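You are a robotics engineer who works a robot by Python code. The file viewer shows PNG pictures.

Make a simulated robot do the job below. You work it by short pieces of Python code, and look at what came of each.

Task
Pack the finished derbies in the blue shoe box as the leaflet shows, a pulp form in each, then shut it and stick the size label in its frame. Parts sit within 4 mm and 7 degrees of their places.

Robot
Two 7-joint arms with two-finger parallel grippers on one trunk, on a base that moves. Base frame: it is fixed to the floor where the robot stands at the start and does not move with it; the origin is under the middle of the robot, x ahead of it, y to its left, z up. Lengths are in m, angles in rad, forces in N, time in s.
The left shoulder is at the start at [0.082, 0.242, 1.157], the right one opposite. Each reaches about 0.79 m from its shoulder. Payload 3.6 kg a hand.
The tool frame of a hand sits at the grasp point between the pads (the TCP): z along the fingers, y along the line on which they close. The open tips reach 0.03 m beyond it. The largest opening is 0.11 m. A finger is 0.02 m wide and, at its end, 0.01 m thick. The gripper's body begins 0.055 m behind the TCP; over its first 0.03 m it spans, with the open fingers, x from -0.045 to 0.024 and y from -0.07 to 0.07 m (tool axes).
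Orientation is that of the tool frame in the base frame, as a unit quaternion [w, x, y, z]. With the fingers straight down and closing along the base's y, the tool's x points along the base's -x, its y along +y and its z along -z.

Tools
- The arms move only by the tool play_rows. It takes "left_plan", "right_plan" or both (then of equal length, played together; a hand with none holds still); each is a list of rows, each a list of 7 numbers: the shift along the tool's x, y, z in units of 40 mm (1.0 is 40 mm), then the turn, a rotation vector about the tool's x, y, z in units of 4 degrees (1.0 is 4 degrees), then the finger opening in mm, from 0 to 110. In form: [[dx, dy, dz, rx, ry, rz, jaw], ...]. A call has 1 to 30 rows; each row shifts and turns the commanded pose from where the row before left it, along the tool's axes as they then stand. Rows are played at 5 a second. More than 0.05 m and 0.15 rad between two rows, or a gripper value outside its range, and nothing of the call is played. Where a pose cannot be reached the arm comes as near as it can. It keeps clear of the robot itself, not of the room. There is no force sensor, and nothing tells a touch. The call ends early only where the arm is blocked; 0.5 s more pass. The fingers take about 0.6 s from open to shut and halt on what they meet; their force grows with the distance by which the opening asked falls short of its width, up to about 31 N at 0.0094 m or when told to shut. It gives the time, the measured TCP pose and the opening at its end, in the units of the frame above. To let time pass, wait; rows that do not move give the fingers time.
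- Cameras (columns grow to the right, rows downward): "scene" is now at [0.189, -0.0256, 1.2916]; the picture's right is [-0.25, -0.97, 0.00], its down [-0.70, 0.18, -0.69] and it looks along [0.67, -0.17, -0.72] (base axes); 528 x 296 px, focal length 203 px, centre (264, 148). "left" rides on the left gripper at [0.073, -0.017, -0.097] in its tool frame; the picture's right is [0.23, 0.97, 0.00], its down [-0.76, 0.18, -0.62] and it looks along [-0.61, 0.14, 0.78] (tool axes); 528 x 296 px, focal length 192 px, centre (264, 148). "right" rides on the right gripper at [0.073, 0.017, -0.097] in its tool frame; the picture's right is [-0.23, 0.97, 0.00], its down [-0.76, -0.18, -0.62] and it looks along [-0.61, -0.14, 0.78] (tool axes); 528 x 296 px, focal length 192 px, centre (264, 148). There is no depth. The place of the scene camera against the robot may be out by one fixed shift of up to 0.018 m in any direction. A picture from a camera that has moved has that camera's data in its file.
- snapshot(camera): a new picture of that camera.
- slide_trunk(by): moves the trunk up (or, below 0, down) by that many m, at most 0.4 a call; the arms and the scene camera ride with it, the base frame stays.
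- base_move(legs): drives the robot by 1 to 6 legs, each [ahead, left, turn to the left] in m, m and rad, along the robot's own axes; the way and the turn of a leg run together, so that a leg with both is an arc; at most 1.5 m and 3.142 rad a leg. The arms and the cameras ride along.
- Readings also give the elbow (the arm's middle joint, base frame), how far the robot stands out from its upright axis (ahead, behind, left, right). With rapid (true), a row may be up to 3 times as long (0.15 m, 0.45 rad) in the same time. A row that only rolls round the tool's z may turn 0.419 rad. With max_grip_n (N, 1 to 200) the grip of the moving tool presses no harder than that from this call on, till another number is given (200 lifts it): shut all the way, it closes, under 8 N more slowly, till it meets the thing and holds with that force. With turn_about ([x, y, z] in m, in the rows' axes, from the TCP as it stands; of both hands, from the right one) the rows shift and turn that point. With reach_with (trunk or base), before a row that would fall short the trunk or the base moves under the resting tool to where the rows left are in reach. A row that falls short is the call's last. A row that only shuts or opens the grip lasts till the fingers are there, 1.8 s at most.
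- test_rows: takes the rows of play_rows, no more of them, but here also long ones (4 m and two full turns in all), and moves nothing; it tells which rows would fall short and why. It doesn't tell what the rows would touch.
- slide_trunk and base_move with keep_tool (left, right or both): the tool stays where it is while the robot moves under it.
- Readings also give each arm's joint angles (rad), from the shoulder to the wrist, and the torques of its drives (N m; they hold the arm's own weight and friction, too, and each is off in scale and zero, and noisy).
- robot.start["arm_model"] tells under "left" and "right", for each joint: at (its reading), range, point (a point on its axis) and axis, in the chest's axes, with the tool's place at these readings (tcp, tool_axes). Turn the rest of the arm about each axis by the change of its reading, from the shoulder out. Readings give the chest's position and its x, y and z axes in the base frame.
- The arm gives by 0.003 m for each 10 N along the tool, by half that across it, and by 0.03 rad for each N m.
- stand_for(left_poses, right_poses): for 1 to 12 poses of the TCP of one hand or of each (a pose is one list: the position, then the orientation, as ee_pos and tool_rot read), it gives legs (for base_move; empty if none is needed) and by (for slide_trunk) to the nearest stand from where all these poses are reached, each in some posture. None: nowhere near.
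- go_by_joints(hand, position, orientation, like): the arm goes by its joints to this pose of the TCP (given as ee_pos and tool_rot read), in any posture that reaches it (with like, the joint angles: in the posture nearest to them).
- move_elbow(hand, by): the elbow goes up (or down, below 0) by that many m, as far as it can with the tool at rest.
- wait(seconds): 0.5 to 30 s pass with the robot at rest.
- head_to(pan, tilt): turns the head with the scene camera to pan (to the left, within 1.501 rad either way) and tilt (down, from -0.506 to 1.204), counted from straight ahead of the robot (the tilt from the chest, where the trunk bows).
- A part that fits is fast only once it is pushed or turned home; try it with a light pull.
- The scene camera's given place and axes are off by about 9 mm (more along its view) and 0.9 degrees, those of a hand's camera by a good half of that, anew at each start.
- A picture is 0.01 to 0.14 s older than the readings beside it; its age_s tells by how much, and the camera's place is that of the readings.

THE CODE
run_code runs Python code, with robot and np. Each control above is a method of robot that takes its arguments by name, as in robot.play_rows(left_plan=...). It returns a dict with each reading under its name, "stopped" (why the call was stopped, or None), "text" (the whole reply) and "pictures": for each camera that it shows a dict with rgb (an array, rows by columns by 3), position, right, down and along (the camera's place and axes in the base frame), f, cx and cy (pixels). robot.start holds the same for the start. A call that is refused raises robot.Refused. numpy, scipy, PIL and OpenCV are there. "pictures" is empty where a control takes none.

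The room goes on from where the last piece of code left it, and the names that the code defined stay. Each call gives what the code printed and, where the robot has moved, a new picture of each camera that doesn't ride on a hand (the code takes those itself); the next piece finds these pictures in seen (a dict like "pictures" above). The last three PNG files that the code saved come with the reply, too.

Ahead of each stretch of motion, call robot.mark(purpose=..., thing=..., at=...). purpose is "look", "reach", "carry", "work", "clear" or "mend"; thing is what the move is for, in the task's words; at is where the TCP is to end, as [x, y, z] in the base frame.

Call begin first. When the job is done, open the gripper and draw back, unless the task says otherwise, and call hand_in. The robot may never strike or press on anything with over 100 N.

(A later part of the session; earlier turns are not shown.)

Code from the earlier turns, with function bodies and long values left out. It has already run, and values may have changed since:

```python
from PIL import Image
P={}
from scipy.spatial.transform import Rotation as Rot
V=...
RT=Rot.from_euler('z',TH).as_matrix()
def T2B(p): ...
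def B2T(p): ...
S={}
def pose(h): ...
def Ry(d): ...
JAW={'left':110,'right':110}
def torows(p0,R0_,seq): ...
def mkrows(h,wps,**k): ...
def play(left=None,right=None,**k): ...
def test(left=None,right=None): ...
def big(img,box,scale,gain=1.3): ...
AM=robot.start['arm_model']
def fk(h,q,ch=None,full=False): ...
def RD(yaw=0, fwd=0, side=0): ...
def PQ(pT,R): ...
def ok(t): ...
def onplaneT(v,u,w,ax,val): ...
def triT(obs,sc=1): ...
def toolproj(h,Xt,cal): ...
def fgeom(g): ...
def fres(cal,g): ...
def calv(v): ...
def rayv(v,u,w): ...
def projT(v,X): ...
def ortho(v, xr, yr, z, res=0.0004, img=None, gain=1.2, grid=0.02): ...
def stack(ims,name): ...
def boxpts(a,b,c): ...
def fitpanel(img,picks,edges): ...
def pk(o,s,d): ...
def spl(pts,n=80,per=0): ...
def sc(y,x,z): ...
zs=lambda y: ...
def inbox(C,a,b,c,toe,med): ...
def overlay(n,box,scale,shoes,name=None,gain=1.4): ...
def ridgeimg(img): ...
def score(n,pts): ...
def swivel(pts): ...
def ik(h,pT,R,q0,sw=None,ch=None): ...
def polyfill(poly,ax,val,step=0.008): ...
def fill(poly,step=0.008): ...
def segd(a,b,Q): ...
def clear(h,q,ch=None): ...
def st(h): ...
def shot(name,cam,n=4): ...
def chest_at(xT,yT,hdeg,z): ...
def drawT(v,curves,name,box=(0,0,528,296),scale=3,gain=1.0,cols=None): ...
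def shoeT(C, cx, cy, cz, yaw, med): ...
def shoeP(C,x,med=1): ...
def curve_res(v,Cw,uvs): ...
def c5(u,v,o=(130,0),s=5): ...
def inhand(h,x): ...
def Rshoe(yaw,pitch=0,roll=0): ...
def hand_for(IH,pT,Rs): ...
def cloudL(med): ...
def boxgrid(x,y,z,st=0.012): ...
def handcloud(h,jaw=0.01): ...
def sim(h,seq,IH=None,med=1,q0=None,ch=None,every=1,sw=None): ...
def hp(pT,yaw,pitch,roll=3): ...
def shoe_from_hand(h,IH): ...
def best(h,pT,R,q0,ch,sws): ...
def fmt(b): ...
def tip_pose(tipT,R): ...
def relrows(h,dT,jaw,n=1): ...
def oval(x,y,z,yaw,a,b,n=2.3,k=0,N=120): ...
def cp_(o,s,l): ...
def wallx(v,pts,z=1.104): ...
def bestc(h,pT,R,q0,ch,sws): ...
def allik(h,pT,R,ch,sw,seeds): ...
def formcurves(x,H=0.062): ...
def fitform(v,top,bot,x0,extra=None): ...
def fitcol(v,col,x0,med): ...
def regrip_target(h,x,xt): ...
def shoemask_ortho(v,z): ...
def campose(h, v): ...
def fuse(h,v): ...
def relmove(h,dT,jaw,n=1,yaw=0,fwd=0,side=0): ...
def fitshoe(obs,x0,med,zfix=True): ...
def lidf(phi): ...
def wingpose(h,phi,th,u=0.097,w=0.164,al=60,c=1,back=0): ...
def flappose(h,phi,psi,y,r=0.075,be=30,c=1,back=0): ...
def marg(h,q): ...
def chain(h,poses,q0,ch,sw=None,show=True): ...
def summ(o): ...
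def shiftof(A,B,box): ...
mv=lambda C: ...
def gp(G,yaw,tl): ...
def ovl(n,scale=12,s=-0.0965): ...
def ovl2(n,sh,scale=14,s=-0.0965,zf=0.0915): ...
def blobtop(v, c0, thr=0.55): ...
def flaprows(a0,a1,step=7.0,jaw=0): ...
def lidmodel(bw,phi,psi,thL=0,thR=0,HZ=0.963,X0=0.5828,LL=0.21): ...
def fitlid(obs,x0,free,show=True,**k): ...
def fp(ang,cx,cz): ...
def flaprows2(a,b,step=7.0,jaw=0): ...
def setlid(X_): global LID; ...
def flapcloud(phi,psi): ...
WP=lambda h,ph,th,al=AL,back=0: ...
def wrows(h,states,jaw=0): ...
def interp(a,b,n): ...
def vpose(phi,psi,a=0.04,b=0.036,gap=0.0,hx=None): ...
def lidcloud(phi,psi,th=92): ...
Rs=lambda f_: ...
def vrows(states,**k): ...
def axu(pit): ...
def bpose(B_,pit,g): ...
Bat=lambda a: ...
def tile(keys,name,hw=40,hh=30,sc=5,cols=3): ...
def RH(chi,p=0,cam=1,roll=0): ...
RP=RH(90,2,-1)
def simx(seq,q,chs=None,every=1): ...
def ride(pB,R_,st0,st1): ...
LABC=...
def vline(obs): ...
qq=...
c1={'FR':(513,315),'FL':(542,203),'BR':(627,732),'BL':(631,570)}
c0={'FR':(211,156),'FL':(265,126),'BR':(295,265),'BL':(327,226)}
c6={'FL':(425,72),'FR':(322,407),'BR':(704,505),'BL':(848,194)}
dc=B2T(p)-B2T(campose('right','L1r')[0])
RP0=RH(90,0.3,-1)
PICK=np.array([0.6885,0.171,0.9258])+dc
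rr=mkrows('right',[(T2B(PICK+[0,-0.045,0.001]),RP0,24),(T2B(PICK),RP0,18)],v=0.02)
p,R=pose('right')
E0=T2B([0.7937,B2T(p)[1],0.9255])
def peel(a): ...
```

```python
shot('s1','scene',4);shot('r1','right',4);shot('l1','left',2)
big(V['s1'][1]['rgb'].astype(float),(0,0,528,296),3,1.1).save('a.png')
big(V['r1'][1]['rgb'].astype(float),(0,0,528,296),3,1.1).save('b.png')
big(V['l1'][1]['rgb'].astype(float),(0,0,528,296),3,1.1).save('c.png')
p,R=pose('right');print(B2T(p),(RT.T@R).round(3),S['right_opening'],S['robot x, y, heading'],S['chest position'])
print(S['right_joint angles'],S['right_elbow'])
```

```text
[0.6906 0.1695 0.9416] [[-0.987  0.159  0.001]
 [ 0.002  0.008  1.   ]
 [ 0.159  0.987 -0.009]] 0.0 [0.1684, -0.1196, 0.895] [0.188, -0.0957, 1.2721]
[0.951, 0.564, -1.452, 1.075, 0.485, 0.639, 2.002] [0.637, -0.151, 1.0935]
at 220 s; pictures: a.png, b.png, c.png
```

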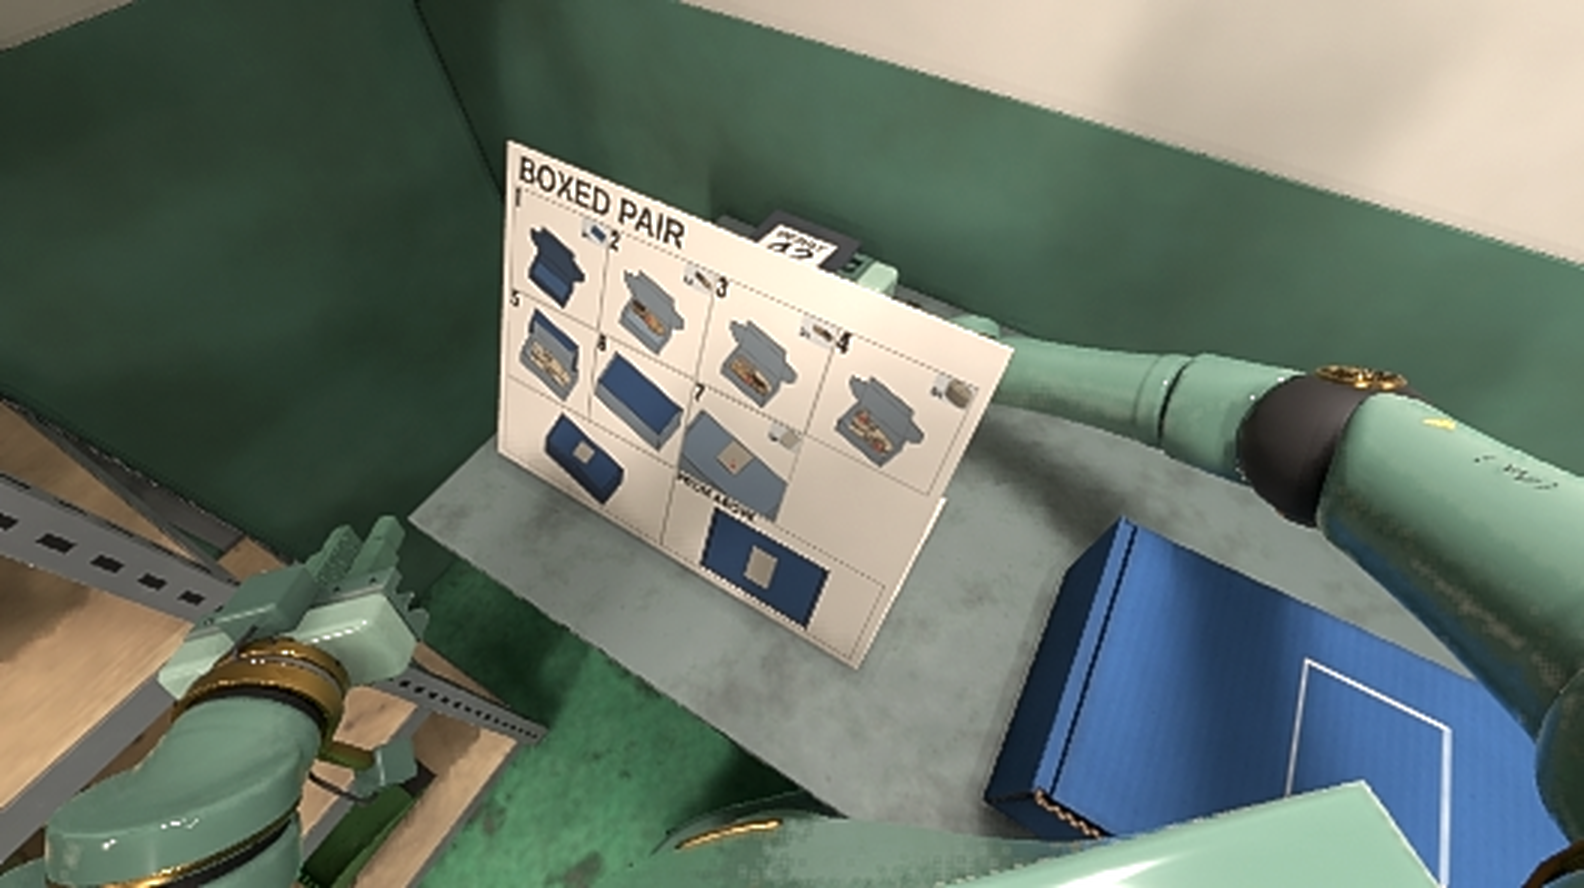

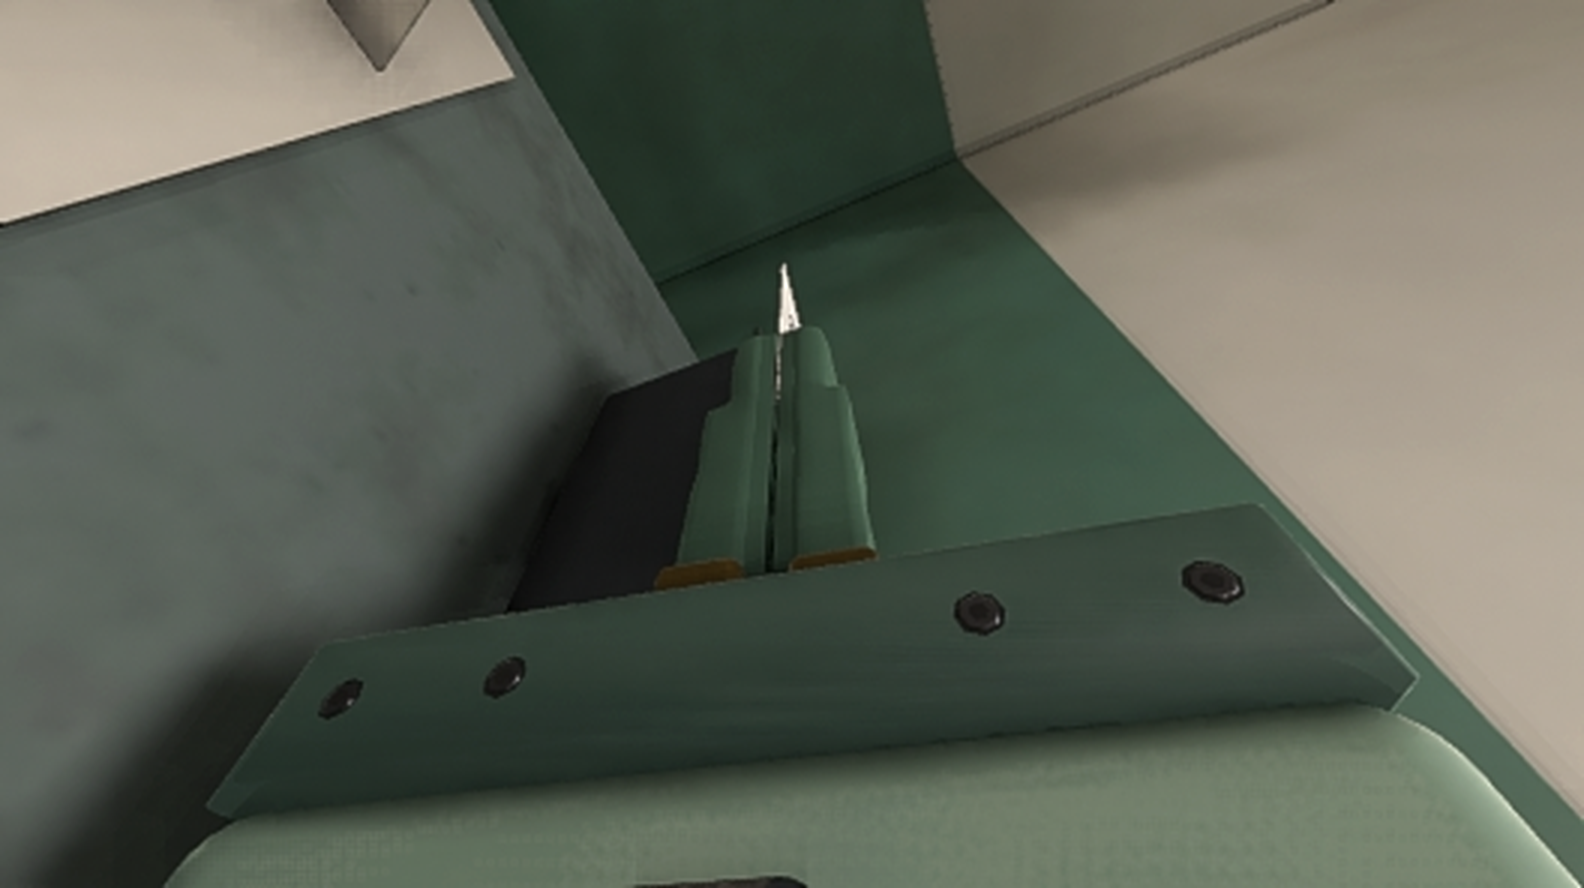

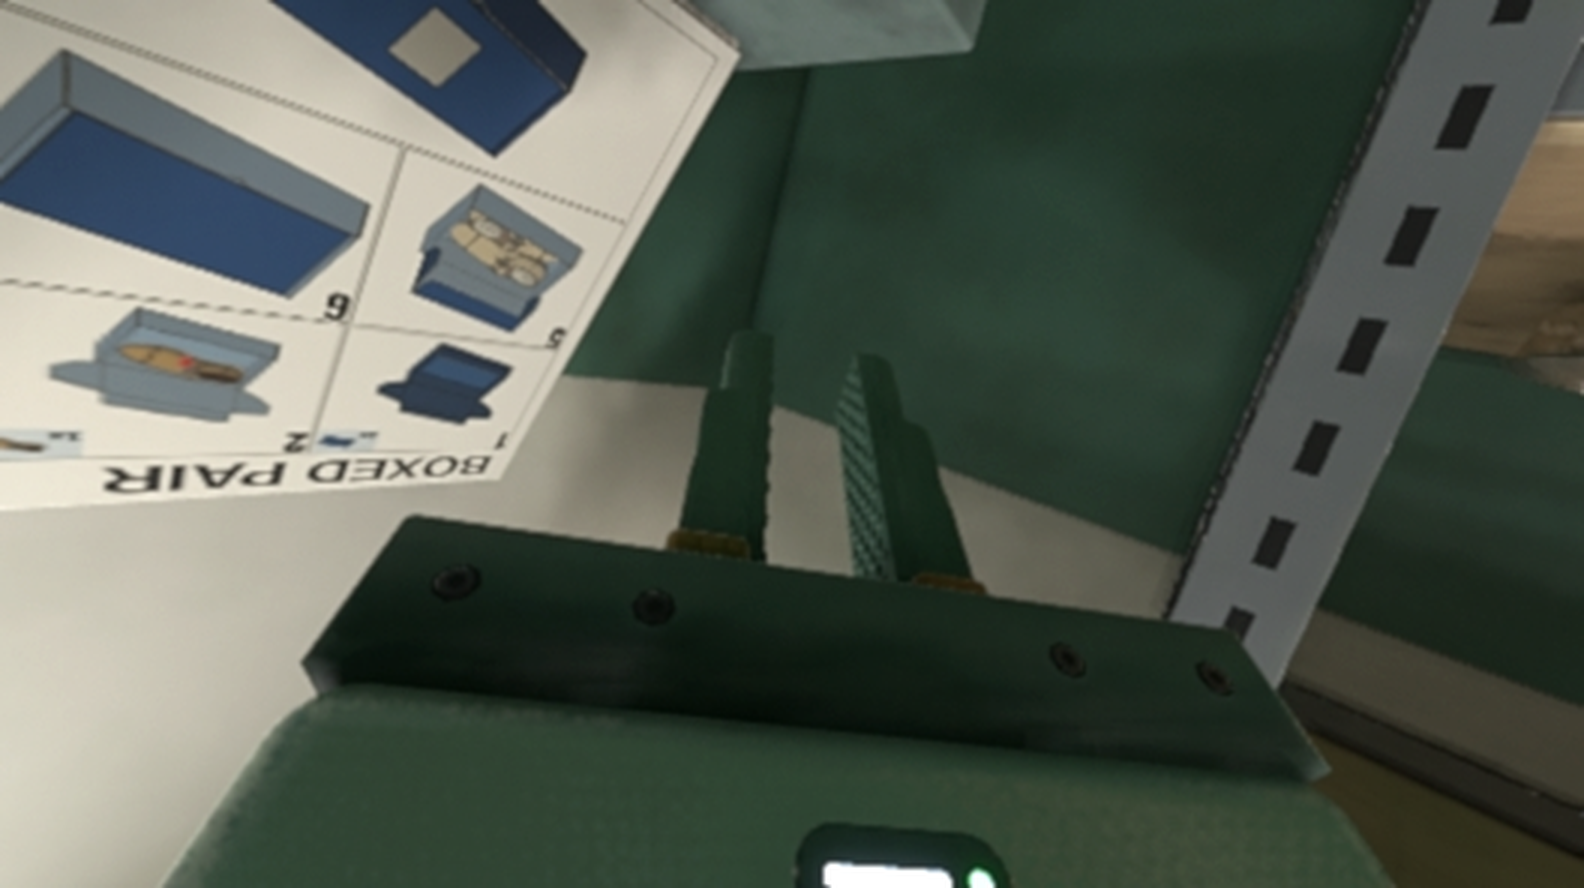

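```python
pG=np.array([0.687,0.1695,0.926]);RG=RH(90,0.3,-1)
p,R=pose('right');E0B=T2B([0.7937,0.2,0.9255])
# label in tool frame as gripped
def labpts(n=12):
    xs=np.linspace(0.680,0.7937,n);ys=np.linspace(0.170,0.247,n)
    return np.array([[x,0.170,0.9255] for x in xs]+[[0.7937,y,0.9255] for y in ys]+[[x,0.247,0.9255] for x in xs]+[[0.680,y,0.9255] for y in ys])
LT=(np.array([T2B(a) for a in labpts()])-T2B(pG))@RG
def labnow(p=None,R=None):
    if p is None:p,R=pose('right')
    return B2T(LT@R.T+p)
print(labnow()[[0,11,23,36]].round(4))
drawT('s1',[labnow(),labpts()],'a.png',(235,55,315,115),12,1.0)
def pe(a,dz=0,dy=0,dx=0):
    Q=RT@Ry(a)@RT.T;return E0B+Q@(p-E0B)+T2B([dx,dy,dz]),Q@R,0
q=np.array(S['right_joint angles'])
seq=[pe(4),pe(8),pe(12),pe(14,0.006),pe(14,0.015),pe(14,0.03)]
simx(seq,q)
```

```text
[[0.6836 0.17   0.9422]
 [0.7958 0.1697 0.9241]
 [0.796  0.2467 0.9239]
 [0.6836 0.17   0.9422]]
 0 [0.692 0.169 0.949] e0.0 [ 0.97  0.57 -1.47  1.09  0.51  0.63  2.07] sw-92 arm box [0.136 0.102 0.203] leaf [0.192 0.125 0.119] hand box 0.175 leaf 0.041 disp 0.016
 1 [0.694 0.169 0.956] e0.0 [ 0.99  0.59 -1.49  1.11  0.53  0.62  2.14] sw-91 arm box [0.141 0.108 0.204] leaf [0.194 0.129 0.123] hand box 0.175 leaf 0.046 disp 0.022
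 2 [0.696 0.169 0.963] e0.0 [ 1.01  0.6  -1.5   1.13  0.55  0.61  2.21] sw-90 arm box [0.147 0.115 0.206] leaf [0.196 0.134 0.128] hand box 0.175 leaf 0.053 disp 0.029
 3 [0.698 0.169 0.972] e0.0 [ 1.03  0.62 -1.51  1.16  0.57  0.59  2.24] sw-90 arm box [0.153 0.121 0.207] leaf [0.2   0.138 0.132] hand box 0.175 leaf 0.058 disp 0.034
 4 [0.698 0.169 0.981] e0.0 [ 1.04  0.63 -1.5   1.19  0.59  0.56  2.25] sw-90 arm box [0.157 0.126 0.207] leaf [0.204 0.142 0.136] hand box 0.175 leaf 0.059 disp 0.035
 5 [0.698 0.169 0.996] e0.0 [ 1.05  0.66 -1.49  1.25  0.61  0.52  2.26] sw-91 arm box [0.165 0.134 0.209] leaf [0.21  0.148 0.143] hand box 0.176 leaf 0.062 disp 0.038
at 220 s; pictures: a.png
```

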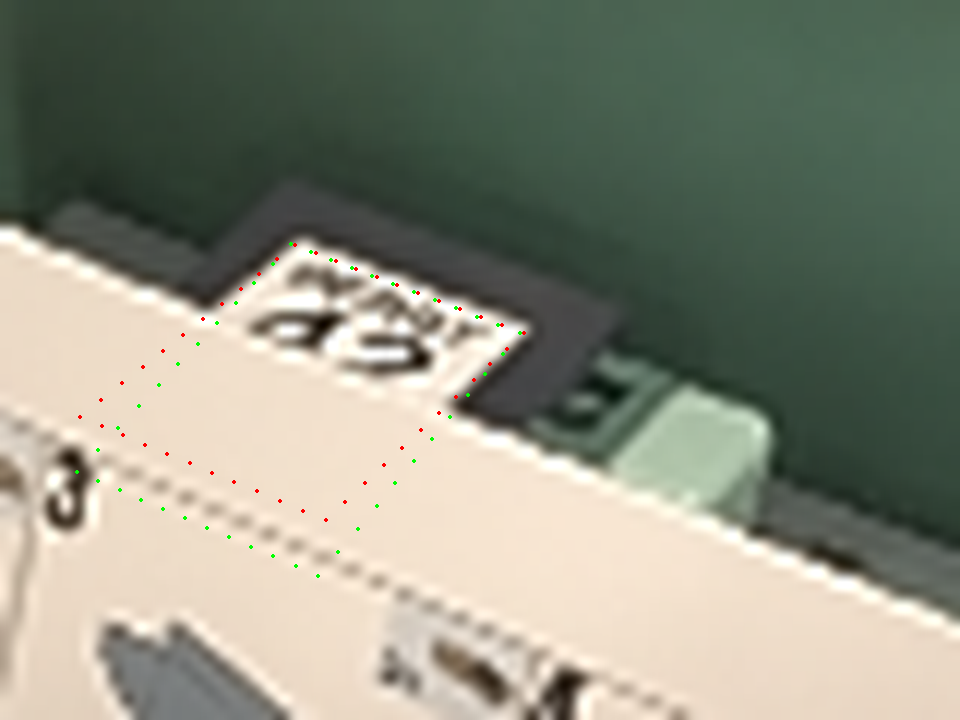

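```python
seq=[pe(2.5),pe(5.5,0.001),pe(8,0.003),pe(10,0.007),pe(11,0.012),pe(11.5,0.018),pe(11.5,0.022)]
robot.mark(purpose='work',thing='size label',at=[float(a) for a in seq[-1][0]])
r=play(right=torows(p,R,seq),max_grip_n=20)
shot('s2','scene',4);shot('r2','right',4)
drawT('s2',[labnow(),labpts()],'a.png',(235,50,315,110),12,1.0)
big(V['r2'][1]['rgb'].astype(float),(180,50,350,200),6,1.3).save('b.png')
print(B2T(pose('right')[0]),S['right_opening'],S['right_joint torques'])
```

```text
t 221.9 stopped None
left T [0.2611 0.2703 0.9892] open 0.0204 q [0.038, 0.965, -0.84, 2.51, -0.08, -1.515, 1.822] elbT [-0.1292  0.2562  1.0729]
right T [0.6942 0.1685 0.984 ] open 0.0 q [1.025, 0.648, -1.473, 1.232, 0.592, 0.527, 2.199] elbT [ 0.62   -0.2714  1.1193]
["right joints allow a turn about the tool's z of: [1.047, -6.283]"]
[0.6942 0.1685 0.984 ] 0.0 [16.24, 1.76, 5.66, 2.59, 0.11, 0.89, 0.08]
at 222 s; pictures: scene, a.png, b.png
```

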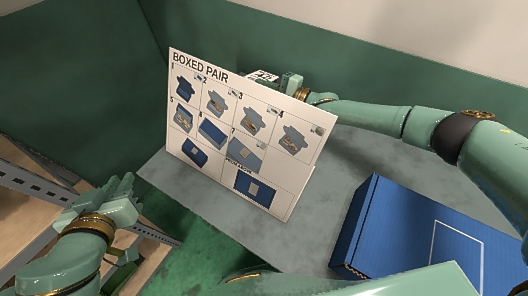

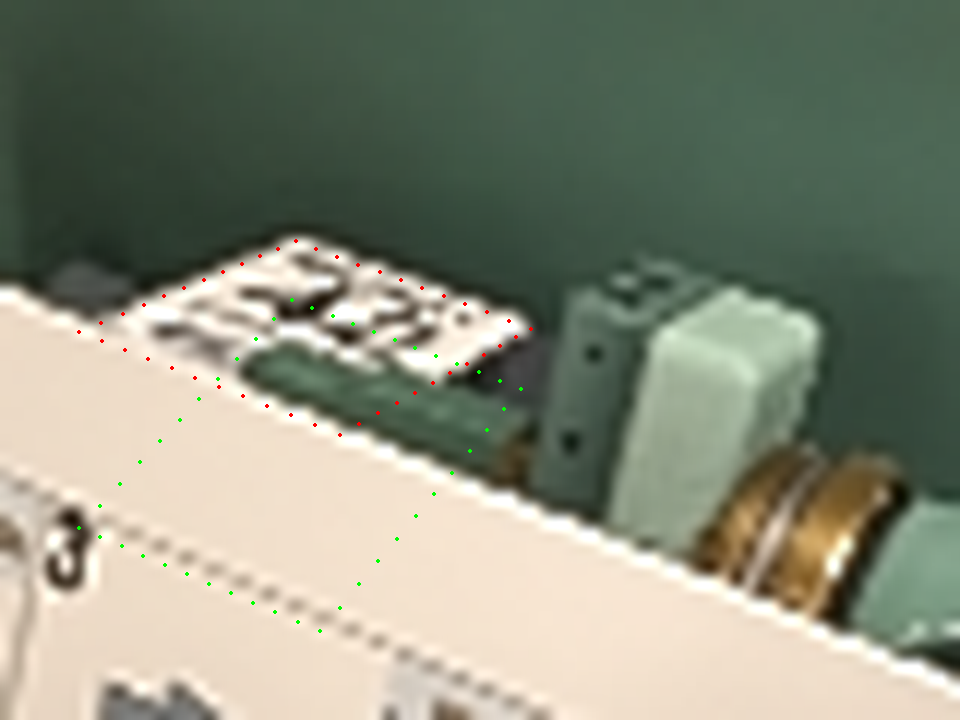

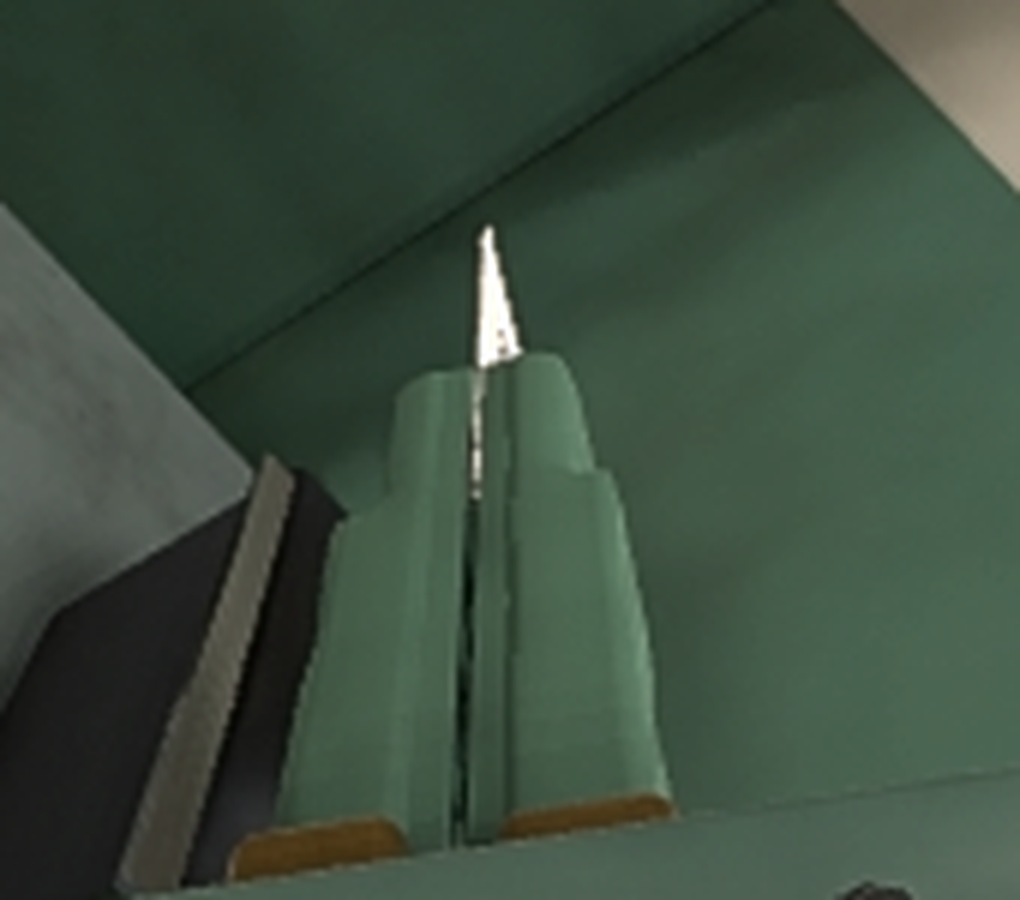

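```python
ZL=0.9645
def placeR(pitch,dz=0,dy=0,dx=0):
    Rr=RH(90,pitch,-1)
    # label's left edge mid point in tool frame
    m=LT[24:36].mean(0)
    tgt=T2B([0.478+dx,-0.3309+dy,ZL+0.0005+dz])
    return B2T(tgt-Rr@m),Rr
print(LT[[0,11,23,24]].round(4))
print(placeR(34)[0])
print(AM['right']['range'],AM['left']['range'])
qr=np.array(S['right_joint angles']);ql=np.array(S['left_joint angles'])
pl,Rl=pose('left');print((RT.T@Rl).round(2))
for st in [(0.06,-0.365,0,1.38),(0.03,-0.40,15,1.38),(0.05,-0.45,25,1.38),(0.08,-0.5,35,1.38),(0.1,-0.55,42,1.38),(0.05,-0.45,25,1.27),(0.08,-0.5,35,1.27),(0.1,-0.55,42,1.27),(0.03,-0.40,15,1.27)]:
    ch=chest_at(*st);pT,Rr=placeR(34)
    o=[]
    for sw in(-90,-60,-30):
        q,e=ik('right',pT,Rr,qr,sw,ch);o.append('sw%d e%.1f m%.2f %s'%(sw,e,marg('right',q),q.round(2)))
    print(st);print('  R',' | '.join(o))
    for yaw in(0,45,-45,-90,90,180):
        q,e=ik('left',np.array([0.46,-0.33,1.02]),RD(yaw,0,0),ql,None,ch);print('   L yaw',yaw,'e%.1f m%.2f'%(e,marg('left',q)),q.round(2),'sw%d'%swivel(fk('left',q,ch,True)[2]))
```

```text
[[ 0.007  -0.0005  0.0005]
 [-0.1067 -0.0005  0.0005]
 [-0.1067 -0.0001  0.0775]
 [ 0.007  -0.0001  0.0775]]
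[ 0.4282 -0.3951  1.0084]
[[-1.15192, 2.96706], [-0.40143, 2.56563], [-2.56563, 2.56563], [0.03491, 2.51327], [-2.86234, 2.86234], [-2.86234, 2.86234], [-3.00197, 3.00197]] [[-1.15192, 2.96706], [-0.40143, 2.56563], [-2.56563, 2.56563], [0.03491, 2.51327], [-2.86234, 2.86234], [-2.86234, 2.86234], [-3.00197, 3.00197]]
[[-0.28 -0.71  0.65]
 [-0.34  0.7   0.62]
 [-0.9  -0.05 -0.44]]
(0.06, -0.365, 0, 1.38)
  R sw-90 e0.1 m0.02 [ 1.31  0.63 -2.08  1.75 -0.53  0.24  2.98] | sw-60 e0.0 m0.26 [ 1.47  0.54 -2.31  1.75  0.44  0.24  2.12] | sw-30 e0.0 m0.02 [ 1.61  0.39 -2.55  1.75  1.03  0.42  1.58]
   L yaw 0 e0.0 m0.56 [ 0.77  0.2  -1.05  1.64  1.59 -2.31  1.95] sw135
   L yaw 45 e0.0 m0.02 [ 0.32 -0.38 -0.3   1.64  0.86 -2.7   2.22] sw-163
   L yaw -45 e0.0 m0.55 [ 0.77  0.2  -1.05  1.64  1.59 -2.31  1.16] sw135
   L yaw -90 e0.0 m0.55 [ 0.77  0.2  -1.04  1.64  1.58 -2.32  0.38] sw135
   L yaw 90 e1.3 m0.02 [ 0.32 -0.38 -0.3   1.64  0.84 -2.69  2.98] sw-163
   L yaw 180 e172.1 m0.02 [-0.12 -0.38 -0.07  1.95  0.38 -1.56  2.98] sw-149
(0.03, -0.4, 15, 1.38)
  R sw-90 e0.1 m0.02 [ 1.26  0.85 -2.04  1.85 -0.44  0.08  2.98] | sw-60 e0.0 m0.27 [ 1.44  0.76 -2.3   1.85  1.14  0.18  1.46] | sw-30 e0.0 m0.02 [ 1.6   0.62 -2.55  1.85  1.39  0.4   1.23]
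   L yaw 0 e0.0 m0.07 [ 0.59 -0.33 -0.55  1.27  0.98 -2.44  1.32] sw177
   L yaw 45 e0.0 m0.02 [ 0.56 -0.38 -0.48  1.27  0.88 -2.44  2.04] sw-176
   L yaw -45 e0.0 m0.22 [ 0.71 -0.18 -0.8   1.27  1.25 -2.36  0.69] sw158
   L yaw -90 e0.0 m0.27 [ 0.77 -0.14 -0.89  1.27  1.33 -2.3  -0.06] sw151
   L yaw 90 e0.0 m0.02 [ 0.56 -0.38 -0.48  1.27  0.88 -2.44  2.83] sw-176
   L yaw 180 e164.3 m0.02 [ 0.11 -0.38 -0.18  1.66  0.41 -1.6   2.98] sw-154
(0.05, -0.45, 25, 1.38)
  R sw-90 e0.0 m0.51 [ 0.78  0.97 -1.52  2.    0.88 -0.27  1.68] | sw-60 e0.1 m0.02 [ 1.18  0.93 -2.01  2.   -0.3  -0.19  2.98] | sw-30 e0.2 m0.02 [ 1.18  0.93 -2.01  2.   -0.29 -0.19  2.98]
   L yaw 0 e0.0 m0.05 [ 0.6  -0.35 -0.61  1.24  0.99 -2.42  1.2 ] sw176
   L yaw 45 e0.0 m0.02 [ 0.58 -0.38 -0.57  1.24  0.93 -2.42  1.94] sw179
   L yaw -45 e0.0 m0.17 [ 0.71 -0.23 -0.82  1.24  1.23 -2.35  0.55] sw159
   L yaw -90 e0.0 m0.22 [ 0.76 -0.18 -0.92  1.24  1.31 -2.29 -0.2 ] sw152
   L yaw 90 e0.0 m0.02 [ 0.58 -0.38 -0.57  1.24  0.93 -2.42  2.73] sw179
   L yaw 180 e150.2 m0.02 [ 0.12 -0.38 -0.26  1.64  0.41 -1.66  2.98] sw-156
(0.08, -0.5, 35, 1.38)
  R sw-90 e0.0 m0.39 [ 0.73  1.   -1.56  2.12  0.09 -0.43  2.58] | sw-60 e0.1 m0.02 [ 0.98  0.98 -1.87  2.12 -0.19 -0.46  2.98] | sw-30 e0.2 m0.02 [ 0.98  0.98 -1.87  2.12 -0.19 -0.46  2.98]
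   L yaw 0 e0.0 m0.05 [ 0.6  -0.35 -0.68  1.25  1.04 -2.42  1.1 ] sw173
   L yaw 45 e0.0 m0.02 [ 0.57 -0.38 -0.63  1.25  0.97 -2.43  1.84] sw177
   L yaw -45 e0.0 m0.16 [ 0.7  -0.24 -0.86  1.25  1.24 -2.35  0.42] sw158
   L yaw -90 e0.0 m0.20 [ 0.76 -0.2  -0.95  1.25  1.32 -2.3  -0.33] sw151
   L yaw 90 e0.0 m0.02 [ 0.57 -0.38 -0.63  1.25  0.97 -2.43  2.62] sw177
   L yaw 180 e134.4 m0.02 [ 0.12 -0.38 -0.34  1.64  0.41 -1.74  2.98] sw-158
(0.1, -0.55, 42, 1.38)
  R sw-90 e0.0 m0.04 [ 0.81  0.95 -1.7   2.15 -0.1  -0.64  2.96] | sw-60 e0.1 m0.02 [ 0.83  0.95 -1.72  2.15 -0.1  -0.65  2.98] | sw-30 e0.3 m0.02 [ 0.83  0.95 -1.72  2.15 -0.1  -0.64  2.98]
   L yaw 0 e0.0 m0.07 [ 0.63 -0.33 -0.71  1.23  1.07 -2.39  0.98] sw170
   L yaw 45 e0.0 m0.02 [ 0.59 -0.38 -0.62  1.23  0.96 -2.41  1.7 ] sw177
   L yaw -45 e0.0 m0.16 [ 0.72 -0.24 -0.87  1.23  1.24 -2.33  0.28] sw157
   L yaw -90 e0.0 m0.20 [ 0.77 -0.2  -0.95  1.23  1.31 -2.28 -0.48] sw151
   L yaw 90 e0.0 m0.02 [ 0.59 -0.38 -0.62  1.23  0.96 -2.41  2.48] sw177
   L yaw 180 e119.4 m0.02 [ 0.2  -0.38 -0.35  1.58  0.44 -1.82  2.98] sw-160
(0.05, -0.45, 25, 1.27)
  R sw-90 e0.0 m0.19 [ 1.05  1.12 -1.52  2.32  0.96 -0.5   1.94] | sw-60 e0.0 m0.02 [ 1.75  0.99 -2.32  2.32  0.01 -0.31  2.98] | sw-30 e0.1 m0.02 [ 1.75  0.99 -2.32  2.32  0.01 -0.3   2.98]
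   L yaw 0 e0.0 m0.37 [ 1.21 -0.04 -1.22  1.46  1.94 -2.35  1.78] sw121
   L yaw 45 e0.0 m0.38 [ 1.25 -0.02 -1.27  1.46  1.95 -2.27  2.54] sw117
   L yaw -45 e0.0 m0.35 [ 1.17 -0.05 -1.17  1.46  1.94 -2.43  1.03] sw125
   L yaw -90 e0.0 m0.33 [ 1.12 -0.07 -1.11  1.46  1.94 -2.51  0.28] sw130
   L yaw 90 e43.1 m0.02 [ 0.65 -0.38 -0.57  1.51  1.26 -2.78  2.98] sw178
   L yaw 180 e187.5 m0.02 [ 0.05 -0.38 -0.42  2.02  0.33 -1.79  2.98] sw-156
(0.08, -0.5, 35, 1.27)
  R sw-90 e0.0 m0.05 [ 1.    1.15 -1.56  2.46  0.48 -0.67  2.53] | sw-60 e0.1 m0.02 [ 1.51  1.08 -2.13  2.46  0.14 -0.63  2.98] | sw-30 e0.2 m0.02 [ 1.51  1.08 -2.13  2.46  0.14 -0.63  2.98]
   L yaw 0 e0.0 m0.33 [ 1.2  -0.07 -1.23  1.47  1.94 -2.36  1.66] sw122
   L yaw 45 e0.0 m0.34 [ 1.24 -0.06 -1.28  1.47  1.95 -2.29  2.42] sw118
   L yaw -45 e0.0 m0.31 [ 1.16 -0.09 -1.18  1.47  1.94 -2.44  0.9 ] sw126
   L yaw -90 e0.0 m0.29 [ 1.11 -0.11 -1.13  1.47  1.95 -2.53  0.16] sw130
   L yaw 90 e37.4 m0.02 [ 0.68 -0.38 -0.64  1.49  1.39 -2.84  2.98] sw174
   L yaw 180 e172.6 m0.02 [ 0.06 -0.38 -0.49  2.    0.34 -1.88  2.98] sw-158
(0.1, -0.55, 42, 1.27)
  R sw-90 e0.6 m0.02 [ 1.1   1.07 -1.7   2.49  0.31 -0.87  2.88] | sw-60 e0.6 m0.02 [ 1.23  1.06 -1.85  2.49  0.25 -0.87  2.98] | sw-30 e0.6 m0.02 [ 1.24  1.06 -1.85  2.49  0.25 -0.87  2.98]
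   L yaw 0 e0.0 m0.32 [ 1.19 -0.08 -1.21  1.45  1.94 -2.38  1.52] sw124
   L yaw 45 e0.0 m0.34 [ 1.23 -0.06 -1.26  1.45  1.94 -2.31  2.28] sw120
   L yaw -45 e0.0 m0.31 [ 1.15 -0.1  -1.15  1.45  1.93 -2.47  0.77] sw128
   L yaw -90 e0.0 m0.28 [ 1.1  -0.12 -1.1   1.45  1.94 -2.56  0.02] sw132
   L yaw 90 e0.0 m0.02 [ 1.37 -0.03 -1.43  1.45  1.97 -2.07  2.98] sw106
   L yaw 180 e159.3 m0.02 [ 0.15 -0.38 -0.48  1.94  0.4  -1.97  2.98] sw-161
(0.03, -0.4, 15, 1.27)
  R sw-90 e0.0 m0.35 [ 1.15  1.05 -1.54  2.17  1.55 -0.49  1.34] | sw-60 e0.0 m0.02 [ 1.82  0.89 -2.35  2.17 -0.13 -0.02  2.98] | sw-30 e0.1 m0.02 [ 1.82  0.89 -2.35  2.17 -0.13 -0.02  2.98]
   L yaw 0 e0.0 m0.43 [ 1.22  0.03 -1.22  1.49  1.95 -2.32  1.91] sw120
   L yaw 45 e0.0 m0.33 [ 1.27  0.04 -1.28  1.49  1.96 -2.25  2.67] sw116
   L yaw -45 e0.0 m0.41 [ 1.18  0.01 -1.17  1.49  1.95 -2.4   1.16] sw124
   L yaw -90 e0.0 m0.38 [ 1.14 -0.01 -1.12  1.49  1.95 -2.49  0.41] sw128
   L yaw 90 e49.9 m0.02 [ 0.6  -0.38 -0.49  1.57  1.12 -2.74  2.98] sw-176
   L yaw 180 e201.1 m0.02 [ 0.03 -0.38 -0.34  2.04  0.33 -1.72  2.98] sw-155
at 222 s; pictures: none, as the robot has not moved
```

```python
seedsL=[[0.5,0.5,-0.8,1.8,-0.1,0.8,1.8],[0.5,0.9,-1.2,1.8,-1.0,0.8,1.8],[0.5,0.9,-1.2,1.8,1.0,-0.8,0.5],[0.5,0.9,-1.2,1.8,2.0,-1.2,0.5],[0.5,0.9,-1.2,1.8,-1.0,1.2,-1]]
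for st in [(0.06,-0.365,0,1.38),(0.06,-0.30,0,1.38),(0.06,-0.30,10,1.38),(0.05,-0.35,15,1.38),(0.05,-0.40,25,1.38),(0.06,-0.30,0,1.30),(0.06,-0.30,10,1.30),(0.08,-0.35,25,1.38)]:
    ch=chest_at(*st);pT,Rr=placeR(34)
    print(st)
    for sw in(-90,-115,-140):
        q,e=ik('right',pT,Rr,qr,sw,ch);c,el=clear('right',q,ch);print('   R sw%d e%.1f m%.2f %s'%(sw,e,marg('right',q),q.round(2)),c['lid'],el)
    for yaw,fwd,side in((0,15,0),(-45,10,-15),(-90,0,-20)):
        for q in allik('left',np.array([0.46,-0.33,1.02]),RD(yaw,fwd,side),ch,100,seedsL):
            print('   L',yaw,fwd,side,'m%.2f'%(marg('left',q)),q.round(2),'sw%d'%swivel(fk('left',q,ch,True)[2]),clear('left',q,ch)[0]['leaf'],clear('left',q,ch)[1])
```

```text
(0.06, -0.365, 0, 1.38)
   R sw-90 e0.1 m0.02 [ 1.31  0.63 -2.08  1.75 -0.53  0.24  2.98] [0.394 0.151 0.077] [ 0.346 -0.77   1.287]
   R sw-115 e0.2 m0.02 [ 1.31  0.63 -2.08  1.75 -0.53  0.24  2.98] [0.394 0.151 0.077] [ 0.346 -0.77   1.287]
   R sw-140 e0.4 m0.02 [ 1.31  0.63 -2.08  1.75 -0.53  0.24  2.98] [0.394 0.151 0.076] [ 0.346 -0.77   1.287]
   L 0 15 0 m0.70 [ 1.18  0.34 -1.66  1.81  1.39 -1.74  2.09] sw99 [0.235 0.208 0.276] [ 0.37  -0.047  1.25 ]
   L 0 15 0 m0.04 [ 1.18  0.34 -1.66  1.81 -2.82  1.74 -2.12] sw99 [0.235 0.208 0.276] [ 0.37  -0.047  1.25 ]
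   L -45 10 -15 m0.67 [ 1.14  0.48 -1.6   1.84  1.36 -1.38  1.02] sw100 [0.247 0.2   0.259] [ 0.354 -0.005  1.248]
   L -90 0 -20 m0.55 [ 1.14  0.49 -1.56  1.74 -2.27  1.3   2.45] sw99 [0.249 0.187 0.239] [ 0.353 -0.001  1.249]
   L -90 0 -20 m0.77 [ 1.14  0.49 -1.56  1.74  1.6  -1.3   0.04] sw100 [0.249 0.187 0.239] [ 0.352 -0.001  1.249]
(0.06, -0.3, 0, 1.38)
   R sw-90 e0.1 m0.02 [ 1.21  0.83 -1.93  1.77 -0.77  0.43  2.98] [0.384 0.151 0.077] [ 0.302 -0.754  1.28 ]
   R sw-115 e0.3 m0.02 [ 1.21  0.84 -1.93  1.77 -0.77  0.44  2.98] [0.384 0.151 0.076] [ 0.302 -0.755  1.279]
   R sw-140 e0.5 m0.02 [ 1.2   0.84 -1.93  1.77 -0.78  0.44  2.98] [0.384 0.15  0.076] [ 0.302 -0.755  1.279]
   L 0 15 0 m0.53 [ 1.21  0.13 -1.69  1.64  1.42 -1.73  2.13] sw99 [0.227 0.204 0.276] [ 0.382 -0.046  1.253]
   L 0 15 0 m0.08 [ 1.21  0.13 -1.69  1.64 -2.78  1.73 -2.07] sw99 [0.227 0.204 0.276] [ 0.382 -0.046  1.253]
   L -45 10 -15 m0.68 [ 1.19  0.28 -1.65  1.71  1.37 -1.38  1.1 ] sw100 [0.231 0.19  0.259] [ 0.375 -0.001  1.251]
   L -90 0 -20 m0.46 [ 1.19  0.3  -1.61  1.62 -2.26  1.28  2.55] sw99 [0.233 0.178 0.239] [0.374 0.006 1.251]
   L -90 0 -20 m0.70 [ 1.19  0.3  -1.61  1.62  1.59 -1.28  0.12] sw100 [0.233 0.178 0.239] [0.374 0.006 1.251]
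(0.06, -0.3, 10, 1.38)
   R sw-90 e0.1 m0.02 [ 1.11  1.07 -1.88  1.91 -0.76  0.33  2.98] [0.389 0.151 0.077] [ 0.328 -0.762  1.287]
   R sw-115 e0.3 m0.02 [ 1.1   1.07 -1.88  1.91 -0.76  0.33  2.98] [0.389 0.151 0.077] [ 0.327 -0.762  1.287]
   R sw-140 e0.4 m0.02 [ 1.1   1.07 -1.87  1.91 -0.76  0.33  2.98] [0.389 0.15  0.076] [ 0.327 -0.762  1.286]
   L 0 15 0 m0.34 [ 1.22 -0.06 -1.72  1.47  1.43 -1.66  1.96] sw99 [0.263 0.227 0.276] [ 0.341 -0.054  1.257]
   L 0 15 0 m0.14 [ 1.22 -0.06 -1.72  1.47 -2.72  1.66 -2.18] sw99 [0.263 0.227 0.276] [ 0.341 -0.054  1.257]
   L -45 10 -15 m0.48 [ 1.21  0.07 -1.68  1.53  1.43 -1.33  0.94] sw100 [0.265 0.211 0.259] [ 0.337 -0.011  1.254]
   L -90 0 -20 m0.48 [ 1.21  0.08 -1.65  1.43 -2.17  1.28  2.39] sw99 [0.265 0.196 0.239] [ 0.337 -0.009  1.256]
   L -90 0 -20 m0.48 [ 1.21  0.08 -1.65  1.43  1.68 -1.28 -0.04] sw100 [0.265 0.196 0.239] [ 0.337 -0.009  1.256]
(0.05, -0.35, 15, 1.38)
   R sw-90 e0.1 m0.02 [ 1.18  1.02 -1.99  1.94 -0.58  0.14  2.98] [0.395 0.151 0.077] [ 0.371 -0.775  1.291]
   R sw-115 e0.2 m0.02 [ 1.18  1.02 -1.99  1.94 -0.58  0.14  2.98] [0.395 0.151 0.077] [ 0.37  -0.775  1.291]
   R sw-140 e0.3 m0.02 [ 1.18  1.02 -1.99  1.94 -0.58  0.14  2.98] [0.395 0.151 0.076] [ 0.37  -0.775  1.291]
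   L 0 15 0 m0.39 [ 1.22 -0.01 -1.7   1.48  1.41 -1.62  1.82] sw99 [0.292 0.248 0.276] [ 0.307 -0.065  1.257]
   L 0 15 0 m0.17 [ 1.22 -0.01 -1.7   1.48 -2.7   1.62 -2.29] sw99 [0.292 0.248 0.276] [ 0.307 -0.065  1.257]
   L -45 10 -15 m0.02 [ 1.02  0.1  -1.43  1.51 -2.64  1.53  2.98] sw116 [0.296 0.231 0.259] [ 0.274 -0.036  1.209]
   L -45 10 -15 m0.51 [ 1.21  0.11 -1.66  1.51  1.48 -1.31  0.77] sw100 [0.299 0.23  0.259] [ 0.298 -0.028  1.255]
   L -90 0 -20 m0.50 [ 1.21  0.1  -1.63  1.38 -2.12  1.3   2.21] sw99 [0.298 0.212 0.239] [ 0.299 -0.031  1.257]
   L -90 0 -20 m0.50 [ 1.21  0.1  -1.63  1.38  1.75 -1.3  -0.2 ] sw100 [0.298 0.212 0.239] [ 0.299 -0.031  1.257]
(0.05, -0.4, 25, 1.38)
   R sw-90 e0.0 m0.47 [ 0.48  1.1  -1.2   2.04  1.36 -0.32  1.12] [0.374 0.151 0.077] [ 0.369 -0.81   1.233]
   R sw-115 e0.0 m0.47 [-0.01  0.86 -0.54  2.04  1.49 -0.75  0.99] [0.334 0.151 0.077] [ 0.292 -0.803  1.163]
   R sw-140 e0.0 m0.47 [-0.17  0.52 -0.18  2.04  1.52 -1.19  0.96] [0.293 0.15  0.077] [ 0.22  -0.754  1.107]
   L 0 15 0 m0.34 [ 1.22 -0.06 -1.7   1.42  1.41 -1.55  1.61] sw100 [0.335 0.278 0.276] [ 0.258 -0.09   1.258]
   L 0 15 0 m0.22 [ 1.22 -0.06 -1.7   1.42 -2.64  1.55 -2.45] sw99 [0.335 0.278 0.276] [ 0.258 -0.09   1.258]
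   L -45 10 -15 m0.05 [ 1.22  0.03 -1.66  1.4  -2.3   1.29  2.95] sw99 [0.342 0.252 0.259] [ 0.248 -0.061  1.257]
   L -45 10 -15 m0.44 [ 1.22  0.03 -1.66  1.4   1.56 -1.29  0.53] sw100 [0.342 0.252 0.259] [ 0.248 -0.061  1.257]
   L -90 0 -20 m0.40 [ 1.22 -0.   -1.64  1.24 -2.05  1.34  1.97] sw99 [0.339 0.229 0.239] [ 0.253 -0.072  1.26 ]
   L -90 0 -20 m0.40 [ 1.22 -0.   -1.64  1.24  1.85 -1.34 -0.42] sw100 [0.339 0.229 0.239] [ 0.253 -0.072  1.26 ]
(0.06, -0.3, 0, 1.3)
   R sw-90 e0.1 m0.02 [ 1.65  0.87 -2.23  2.01 -0.5   0.32  2.98] [0.373 0.151 0.077] [ 0.325 -0.765  1.282]
   R sw-115 e0.2 m0.02 [ 1.65  0.87 -2.23  2.01 -0.51  0.32  2.98] [0.373 0.151 0.077] [ 0.325 -0.765  1.282]
   R sw-140 e0.3 m0.02 [ 1.64  0.87 -2.23  2.01 -0.51  0.32  2.98] [0.373 0.151 0.076] [ 0.325 -0.765  1.281]
   L 0 15 0 m0.55 [ 1.36  0.15 -1.59  1.8   1.66 -1.95  2.28] sw99 [0.183 0.173 0.276] [ 0.406 -0.041  1.211]
   L 0 15 0 m0.11 [ 1.36  0.15 -1.59  1.8  -2.75  1.95 -2.13] sw99 [0.183 0.173 0.276] [ 0.406 -0.041  1.211]
   L -45 10 -15 m0.64 [ 1.34  0.3  -1.56  1.87  1.56 -1.57  1.24] sw100 [0.188 0.16  0.259] [0.399 0.007 1.208]
   L -90 0 -20 m0.41 [ 1.34  0.34 -1.54  1.79 -2.24  1.45  2.59] sw99 [0.19  0.152 0.239] [0.396 0.017 1.208]
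   L -90 0 -20 m0.73 [ 1.34  0.34 -1.54  1.79  1.74 -1.45  0.28] sw100 [0.19  0.152 0.239] [0.396 0.017 1.208]
(0.06, -0.3, 10, 1.3)
   R sw-90 e0.1 m0.02 [ 1.7   1.12 -2.34  2.15 -0.52  0.23  2.98] [0.366 0.151 0.077] [ 0.347 -0.771  1.287]
   R sw-115 e0.2 m0.02 [ 1.7   1.12 -2.34  2.15 -0.52  0.23  2.98] [0.366 0.151 0.077] [ 0.347 -0.771  1.287]
   R sw-140 e0.3 m0.02 [ 1.69  1.12 -2.34  2.15 -0.52  0.23  2.98] [0.366 0.151 0.076] [ 0.347 -0.771  1.287]
   L 0 15 0 m0.36 [ 1.37 -0.05 -1.61  1.63  1.63 -1.88  2.11] sw99 [0.22  0.199 0.276] [ 0.365 -0.044  1.214]
   L 0 15 0 m0.16 [ 1.37 -0.05 -1.61  1.63 -2.7   1.88 -2.23] sw99 [0.22  0.199 0.276] [ 0.365 -0.044  1.214]
   L -45 10 -15 m0.50 [ 1.36  0.1  -1.59  1.7   1.6  -1.52  1.08] sw100 [0.224 0.185 0.259] [0.359 0.    1.211]
   L -90 0 -20 m0.52 [ 1.36  0.12 -1.57  1.6  -2.17  1.44  2.45] sw99 [0.225 0.173 0.239] [0.359 0.006 1.212]
   L -90 0 -20 m0.52 [ 1.36  0.12 -1.57  1.6   1.8  -1.44  0.13] sw100 [0.225 0.173 0.239] [0.359 0.006 1.212]
(0.08, -0.35, 25, 1.38)
   R sw-90 e0.0 m0.38 [-0.07  1.14 -0.68  2.14  1.55 -0.41  0.83] [0.365 0.151 0.077] [ 0.336 -0.801  1.231]
   R sw-115 e0.0 m0.38 [-0.35  0.8  -0.21  2.14  1.59 -0.87  0.83] [0.328 0.151 0.077] [ 0.254 -0.779  1.165]
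   R sw-140 e0.0 m0.38 [-0.39  0.44  0.05  2.14  1.63 -1.33  0.85] [0.287 0.15  0.077] [ 0.188 -0.714  1.111]
   L 0 15 0 m0.24 [ 1.22 -0.16 -1.75  1.45  1.41 -1.6   1.77] sw99 [0.303 0.256 0.276] [ 0.295 -0.07   1.257]
   L 0 15 0 m0.18 [ 1.22 -0.16 -1.75  1.45 -2.68  1.6  -2.32] sw99 [0.303 0.256 0.276] [ 0.295 -0.07   1.258]
   L -45 10 -15 m0.02 [ 1.07 -0.04 -1.55  1.47 -2.56  1.48  2.98] sw112 [0.306 0.236 0.259] [ 0.269 -0.04   1.22 ]
   L -45 10 -15 m0.36 [ 1.22 -0.05 -1.72  1.47  1.5  -1.31  0.71] sw100 [0.309 0.236 0.259] [ 0.286 -0.035  1.256]
   L -90 0 -20 m0.34 [ 1.22 -0.06 -1.69  1.33 -2.1   1.31  2.16] sw99 [0.308 0.217 0.239] [ 0.288 -0.04   1.258]
   L -90 0 -20 m0.34 [ 1.22 -0.06 -1.69  1.33  1.77 -1.31 -0.25] sw100 [0.308 0.217 0.239] [ 0.288 -0.04   1.258]
at 222 s; pictures: none, as the robot has not moved
```

```python
qR0=np.array([0.8,1.0,-1.2,2.1,1.5,-0.6,1.1]);qL0=np.array([1.36,0.12,-1.57,1.6,1.8,-1.44,0.13])
res=[]
for x in(0.0,0.04,0.08):
  for y in(-0.30,-0.36,-0.42):
    for h in(0,10,20,30):
        ch=chest_at(x,y,h,1.272);m=[];ok_=True
        for kw in(dict(dz=0.05),dict(),dict(dy=-0.08,dz=0.03)):
            pT,Rr=placeR(34,**kw);q,e=ik('right',pT,Rr,qR0,-105,ch);m.append(marg('right',q) if e<1 else -1)
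            if not kw: qq=q
        for pT,Rr in(([0.478,-0.325,1.04],RD(-90,0,-15)),([0.515,-0.385,0.995],RD(-90,0,0)),([0.44,-0.355,0.995],RD(-90,0,0))):
            q,e=ik('left',np.array(pT),Rr,qL0,100,ch);m.append(marg('left',q) if e<1 else -1)
        res.append((min(m),x,y,h,np.round(m,2),qq.round(2),q.round(2)))
for r_ in sorted(res,key=lambda a:-a[0])[:14]:print(r_)
print(list(V.keys())[:60])
Image.fromarray(robot.start['pictures']['scene']['rgb']).resize((1584,888),Image.LANCZOS).save('a.png')
```

```text
(np.float64(0.5986293329297689), 0.0, -0.42, 0, array([0.66, 0.73, 0.63, 0.82, 0.6 , 0.8 ]), array([ 1.12,  0.58, -1.39,  1.78,  1.86, -0.79,  1.11]), array([ 1.37,  0.4 , -1.49,  1.72,  1.93, -1.93,  0.36]))
(np.float64(0.4646071219939869), 0.04, -0.42, 0, array([0.5 , 0.57, 0.46, 0.64, 0.67, 0.63]), array([ 1.09,  0.63, -1.41,  1.94,  1.69, -0.75,  1.27]), array([ 1.36,  0.43, -1.5 ,  1.88,  1.93, -1.95,  0.5 ]))
(np.float64(0.4468308294936385), 0.04, -0.36, 0, array([0.45, 0.52, 0.47, 0.73, 0.48, 0.65]), array([ 0.99,  0.79, -1.28,  1.99,  1.85, -0.84,  1.09]), array([ 1.38,  0.25, -1.54,  1.74,  1.93, -1.93,  0.54]))
(np.float64(0.40949655301014426), 0.0, -0.36, 0, array([0.61, 0.68, 0.63, 0.81, 0.41, 0.62]), array([ 1.04,  0.73, -1.29,  1.83,  1.99, -0.88,  0.98]), array([ 1.39,  0.22, -1.52,  1.58,  1.93, -1.91,  0.4 ]))
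(np.float64(0.3144627559647182), 0.08, -0.42, 0, array([0.35, 0.43, 0.31, 0.47, 0.71, 0.49]), array([ 1.06,  0.67, -1.45,  2.08,  1.5 , -0.73,  1.44]), array([ 1.35,  0.46, -1.53,  2.03,  1.92, -1.96,  0.63]))
(np.float64(0.30778111201780317), 0.0, -0.42, 10, array([0.48, 0.56, 0.46, 0.71, 0.31, 0.56]), array([ 0.98,  0.8 , -1.25,  1.96,  1.71, -0.76,  1.24]), array([ 1.4 ,  0.16, -1.52,  1.51,  1.93, -1.9 ,  0.21]))
(np.float64(0.30680752826016233), 0.04, -0.42, 10, array([0.33, 0.41, 0.31, 0.79, 0.41, 0.61]), array([ 0.93,  0.84, -1.27,  2.1 ,  1.53, -0.74,  1.4 ]), array([ 1.39,  0.21, -1.54,  1.69,  1.93, -1.92,  0.35]))
(np.float64(0.2956194615159169), 0.08, -0.36, 0, array([0.3 , 0.37, 0.32, 0.56, 0.53, 0.62]), array([ 0.93,  0.84, -1.29,  2.14,  1.7 , -0.8 ,  1.22]), array([ 1.37,  0.26, -1.56,  1.89,  1.93, -1.95,  0.69]))
(np.float64(0.28180456795425535), 0.08, -0.3, 0, array([0.28, 0.36, 0.36, 0.69, 0.33, 0.47]), array([ 0.74,  0.98, -1.05,  2.15,  1.91, -0.92,  1.01]), array([ 1.39,  0.07, -1.58,  1.71,  1.93, -1.93,  0.69]))
(np.float64(0.2782533748350451), 0.04, -0.3, 0, array([0.43, 0.51, 0.51, 0.68, 0.28, 0.46]), array([ 0.84,  0.93, -1.1 ,  2.  ,  2.03, -0.96,  0.93]), array([ 1.4 ,  0.06, -1.56,  1.56,  1.93, -1.91,  0.55]))
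(np.float64(0.21595019308222213), 0.04, -0.36, 10, array([0.28, 0.36, 0.32, 0.62, 0.22, 0.43]), array([ 0.72,  0.99, -1.03,  2.15,  1.74, -0.82,  1.18]), array([ 1.4 ,  0.03, -1.56,  1.55,  1.93, -1.91,  0.39]))
(np.float64(0.18202470072396487), 0.0, -0.3, 0, array([0.6 , 0.67, 0.52, 0.64, 0.18, 0.43]), array([ 0.94,  0.86, -1.15,  1.84,  2.13, -1.  ,  0.86]), array([ 1.41,  0.03, -1.54,  1.39,  1.93, -1.89,  0.4 ]))
(np.float64(0.16644054944445452), 0.08, -0.42, 10, array([0.2 , 0.28, 0.17, 0.66, 0.48, 0.65]), array([ 0.9 ,  0.87, -1.31,  2.24,  1.33, -0.73,  1.58]), array([ 1.38,  0.25, -1.56,  1.86,  1.93, -1.94,  0.49]))
(np.float64(0.1426256754515971), 0.08, -0.36, 10, array([0.14, 0.23, 0.18, 0.67, 0.29, 0.46]), array([ 0.62,  1.03, -1.01,  2.29,  1.58, -0.79,  1.3 ]), array([ 1.39,  0.06, -1.58,  1.72,  1.93, -1.93,  0.54]))
['s0', 'l0', 'r0', 's1', 's2', 'l2', 'r2', 's3', 'l4', 'l5', 'l6', 'r6', 'l7', 'r7', 's7', 'l8', 'r8', 's8', 'l9', 's9', 'r9', 'l10', 's10', 'l11', 's11', 'l12', 's12', 'l13', 'l14', 's14', 'l15', 's15', 'l16', 's16', 'r16', 'l17', 's17', 'l18', 's18', 'l19', 's19', 's20', 'r21', 's21', 'r22', 'r23', 'r24', 'r25', 's25', 'r26', 's26', 'r27', 's27', 'r28', 'r29', 'r30', 'r31', 's31', 'r32', 's32']
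at 222 s; pictures: a.png
```

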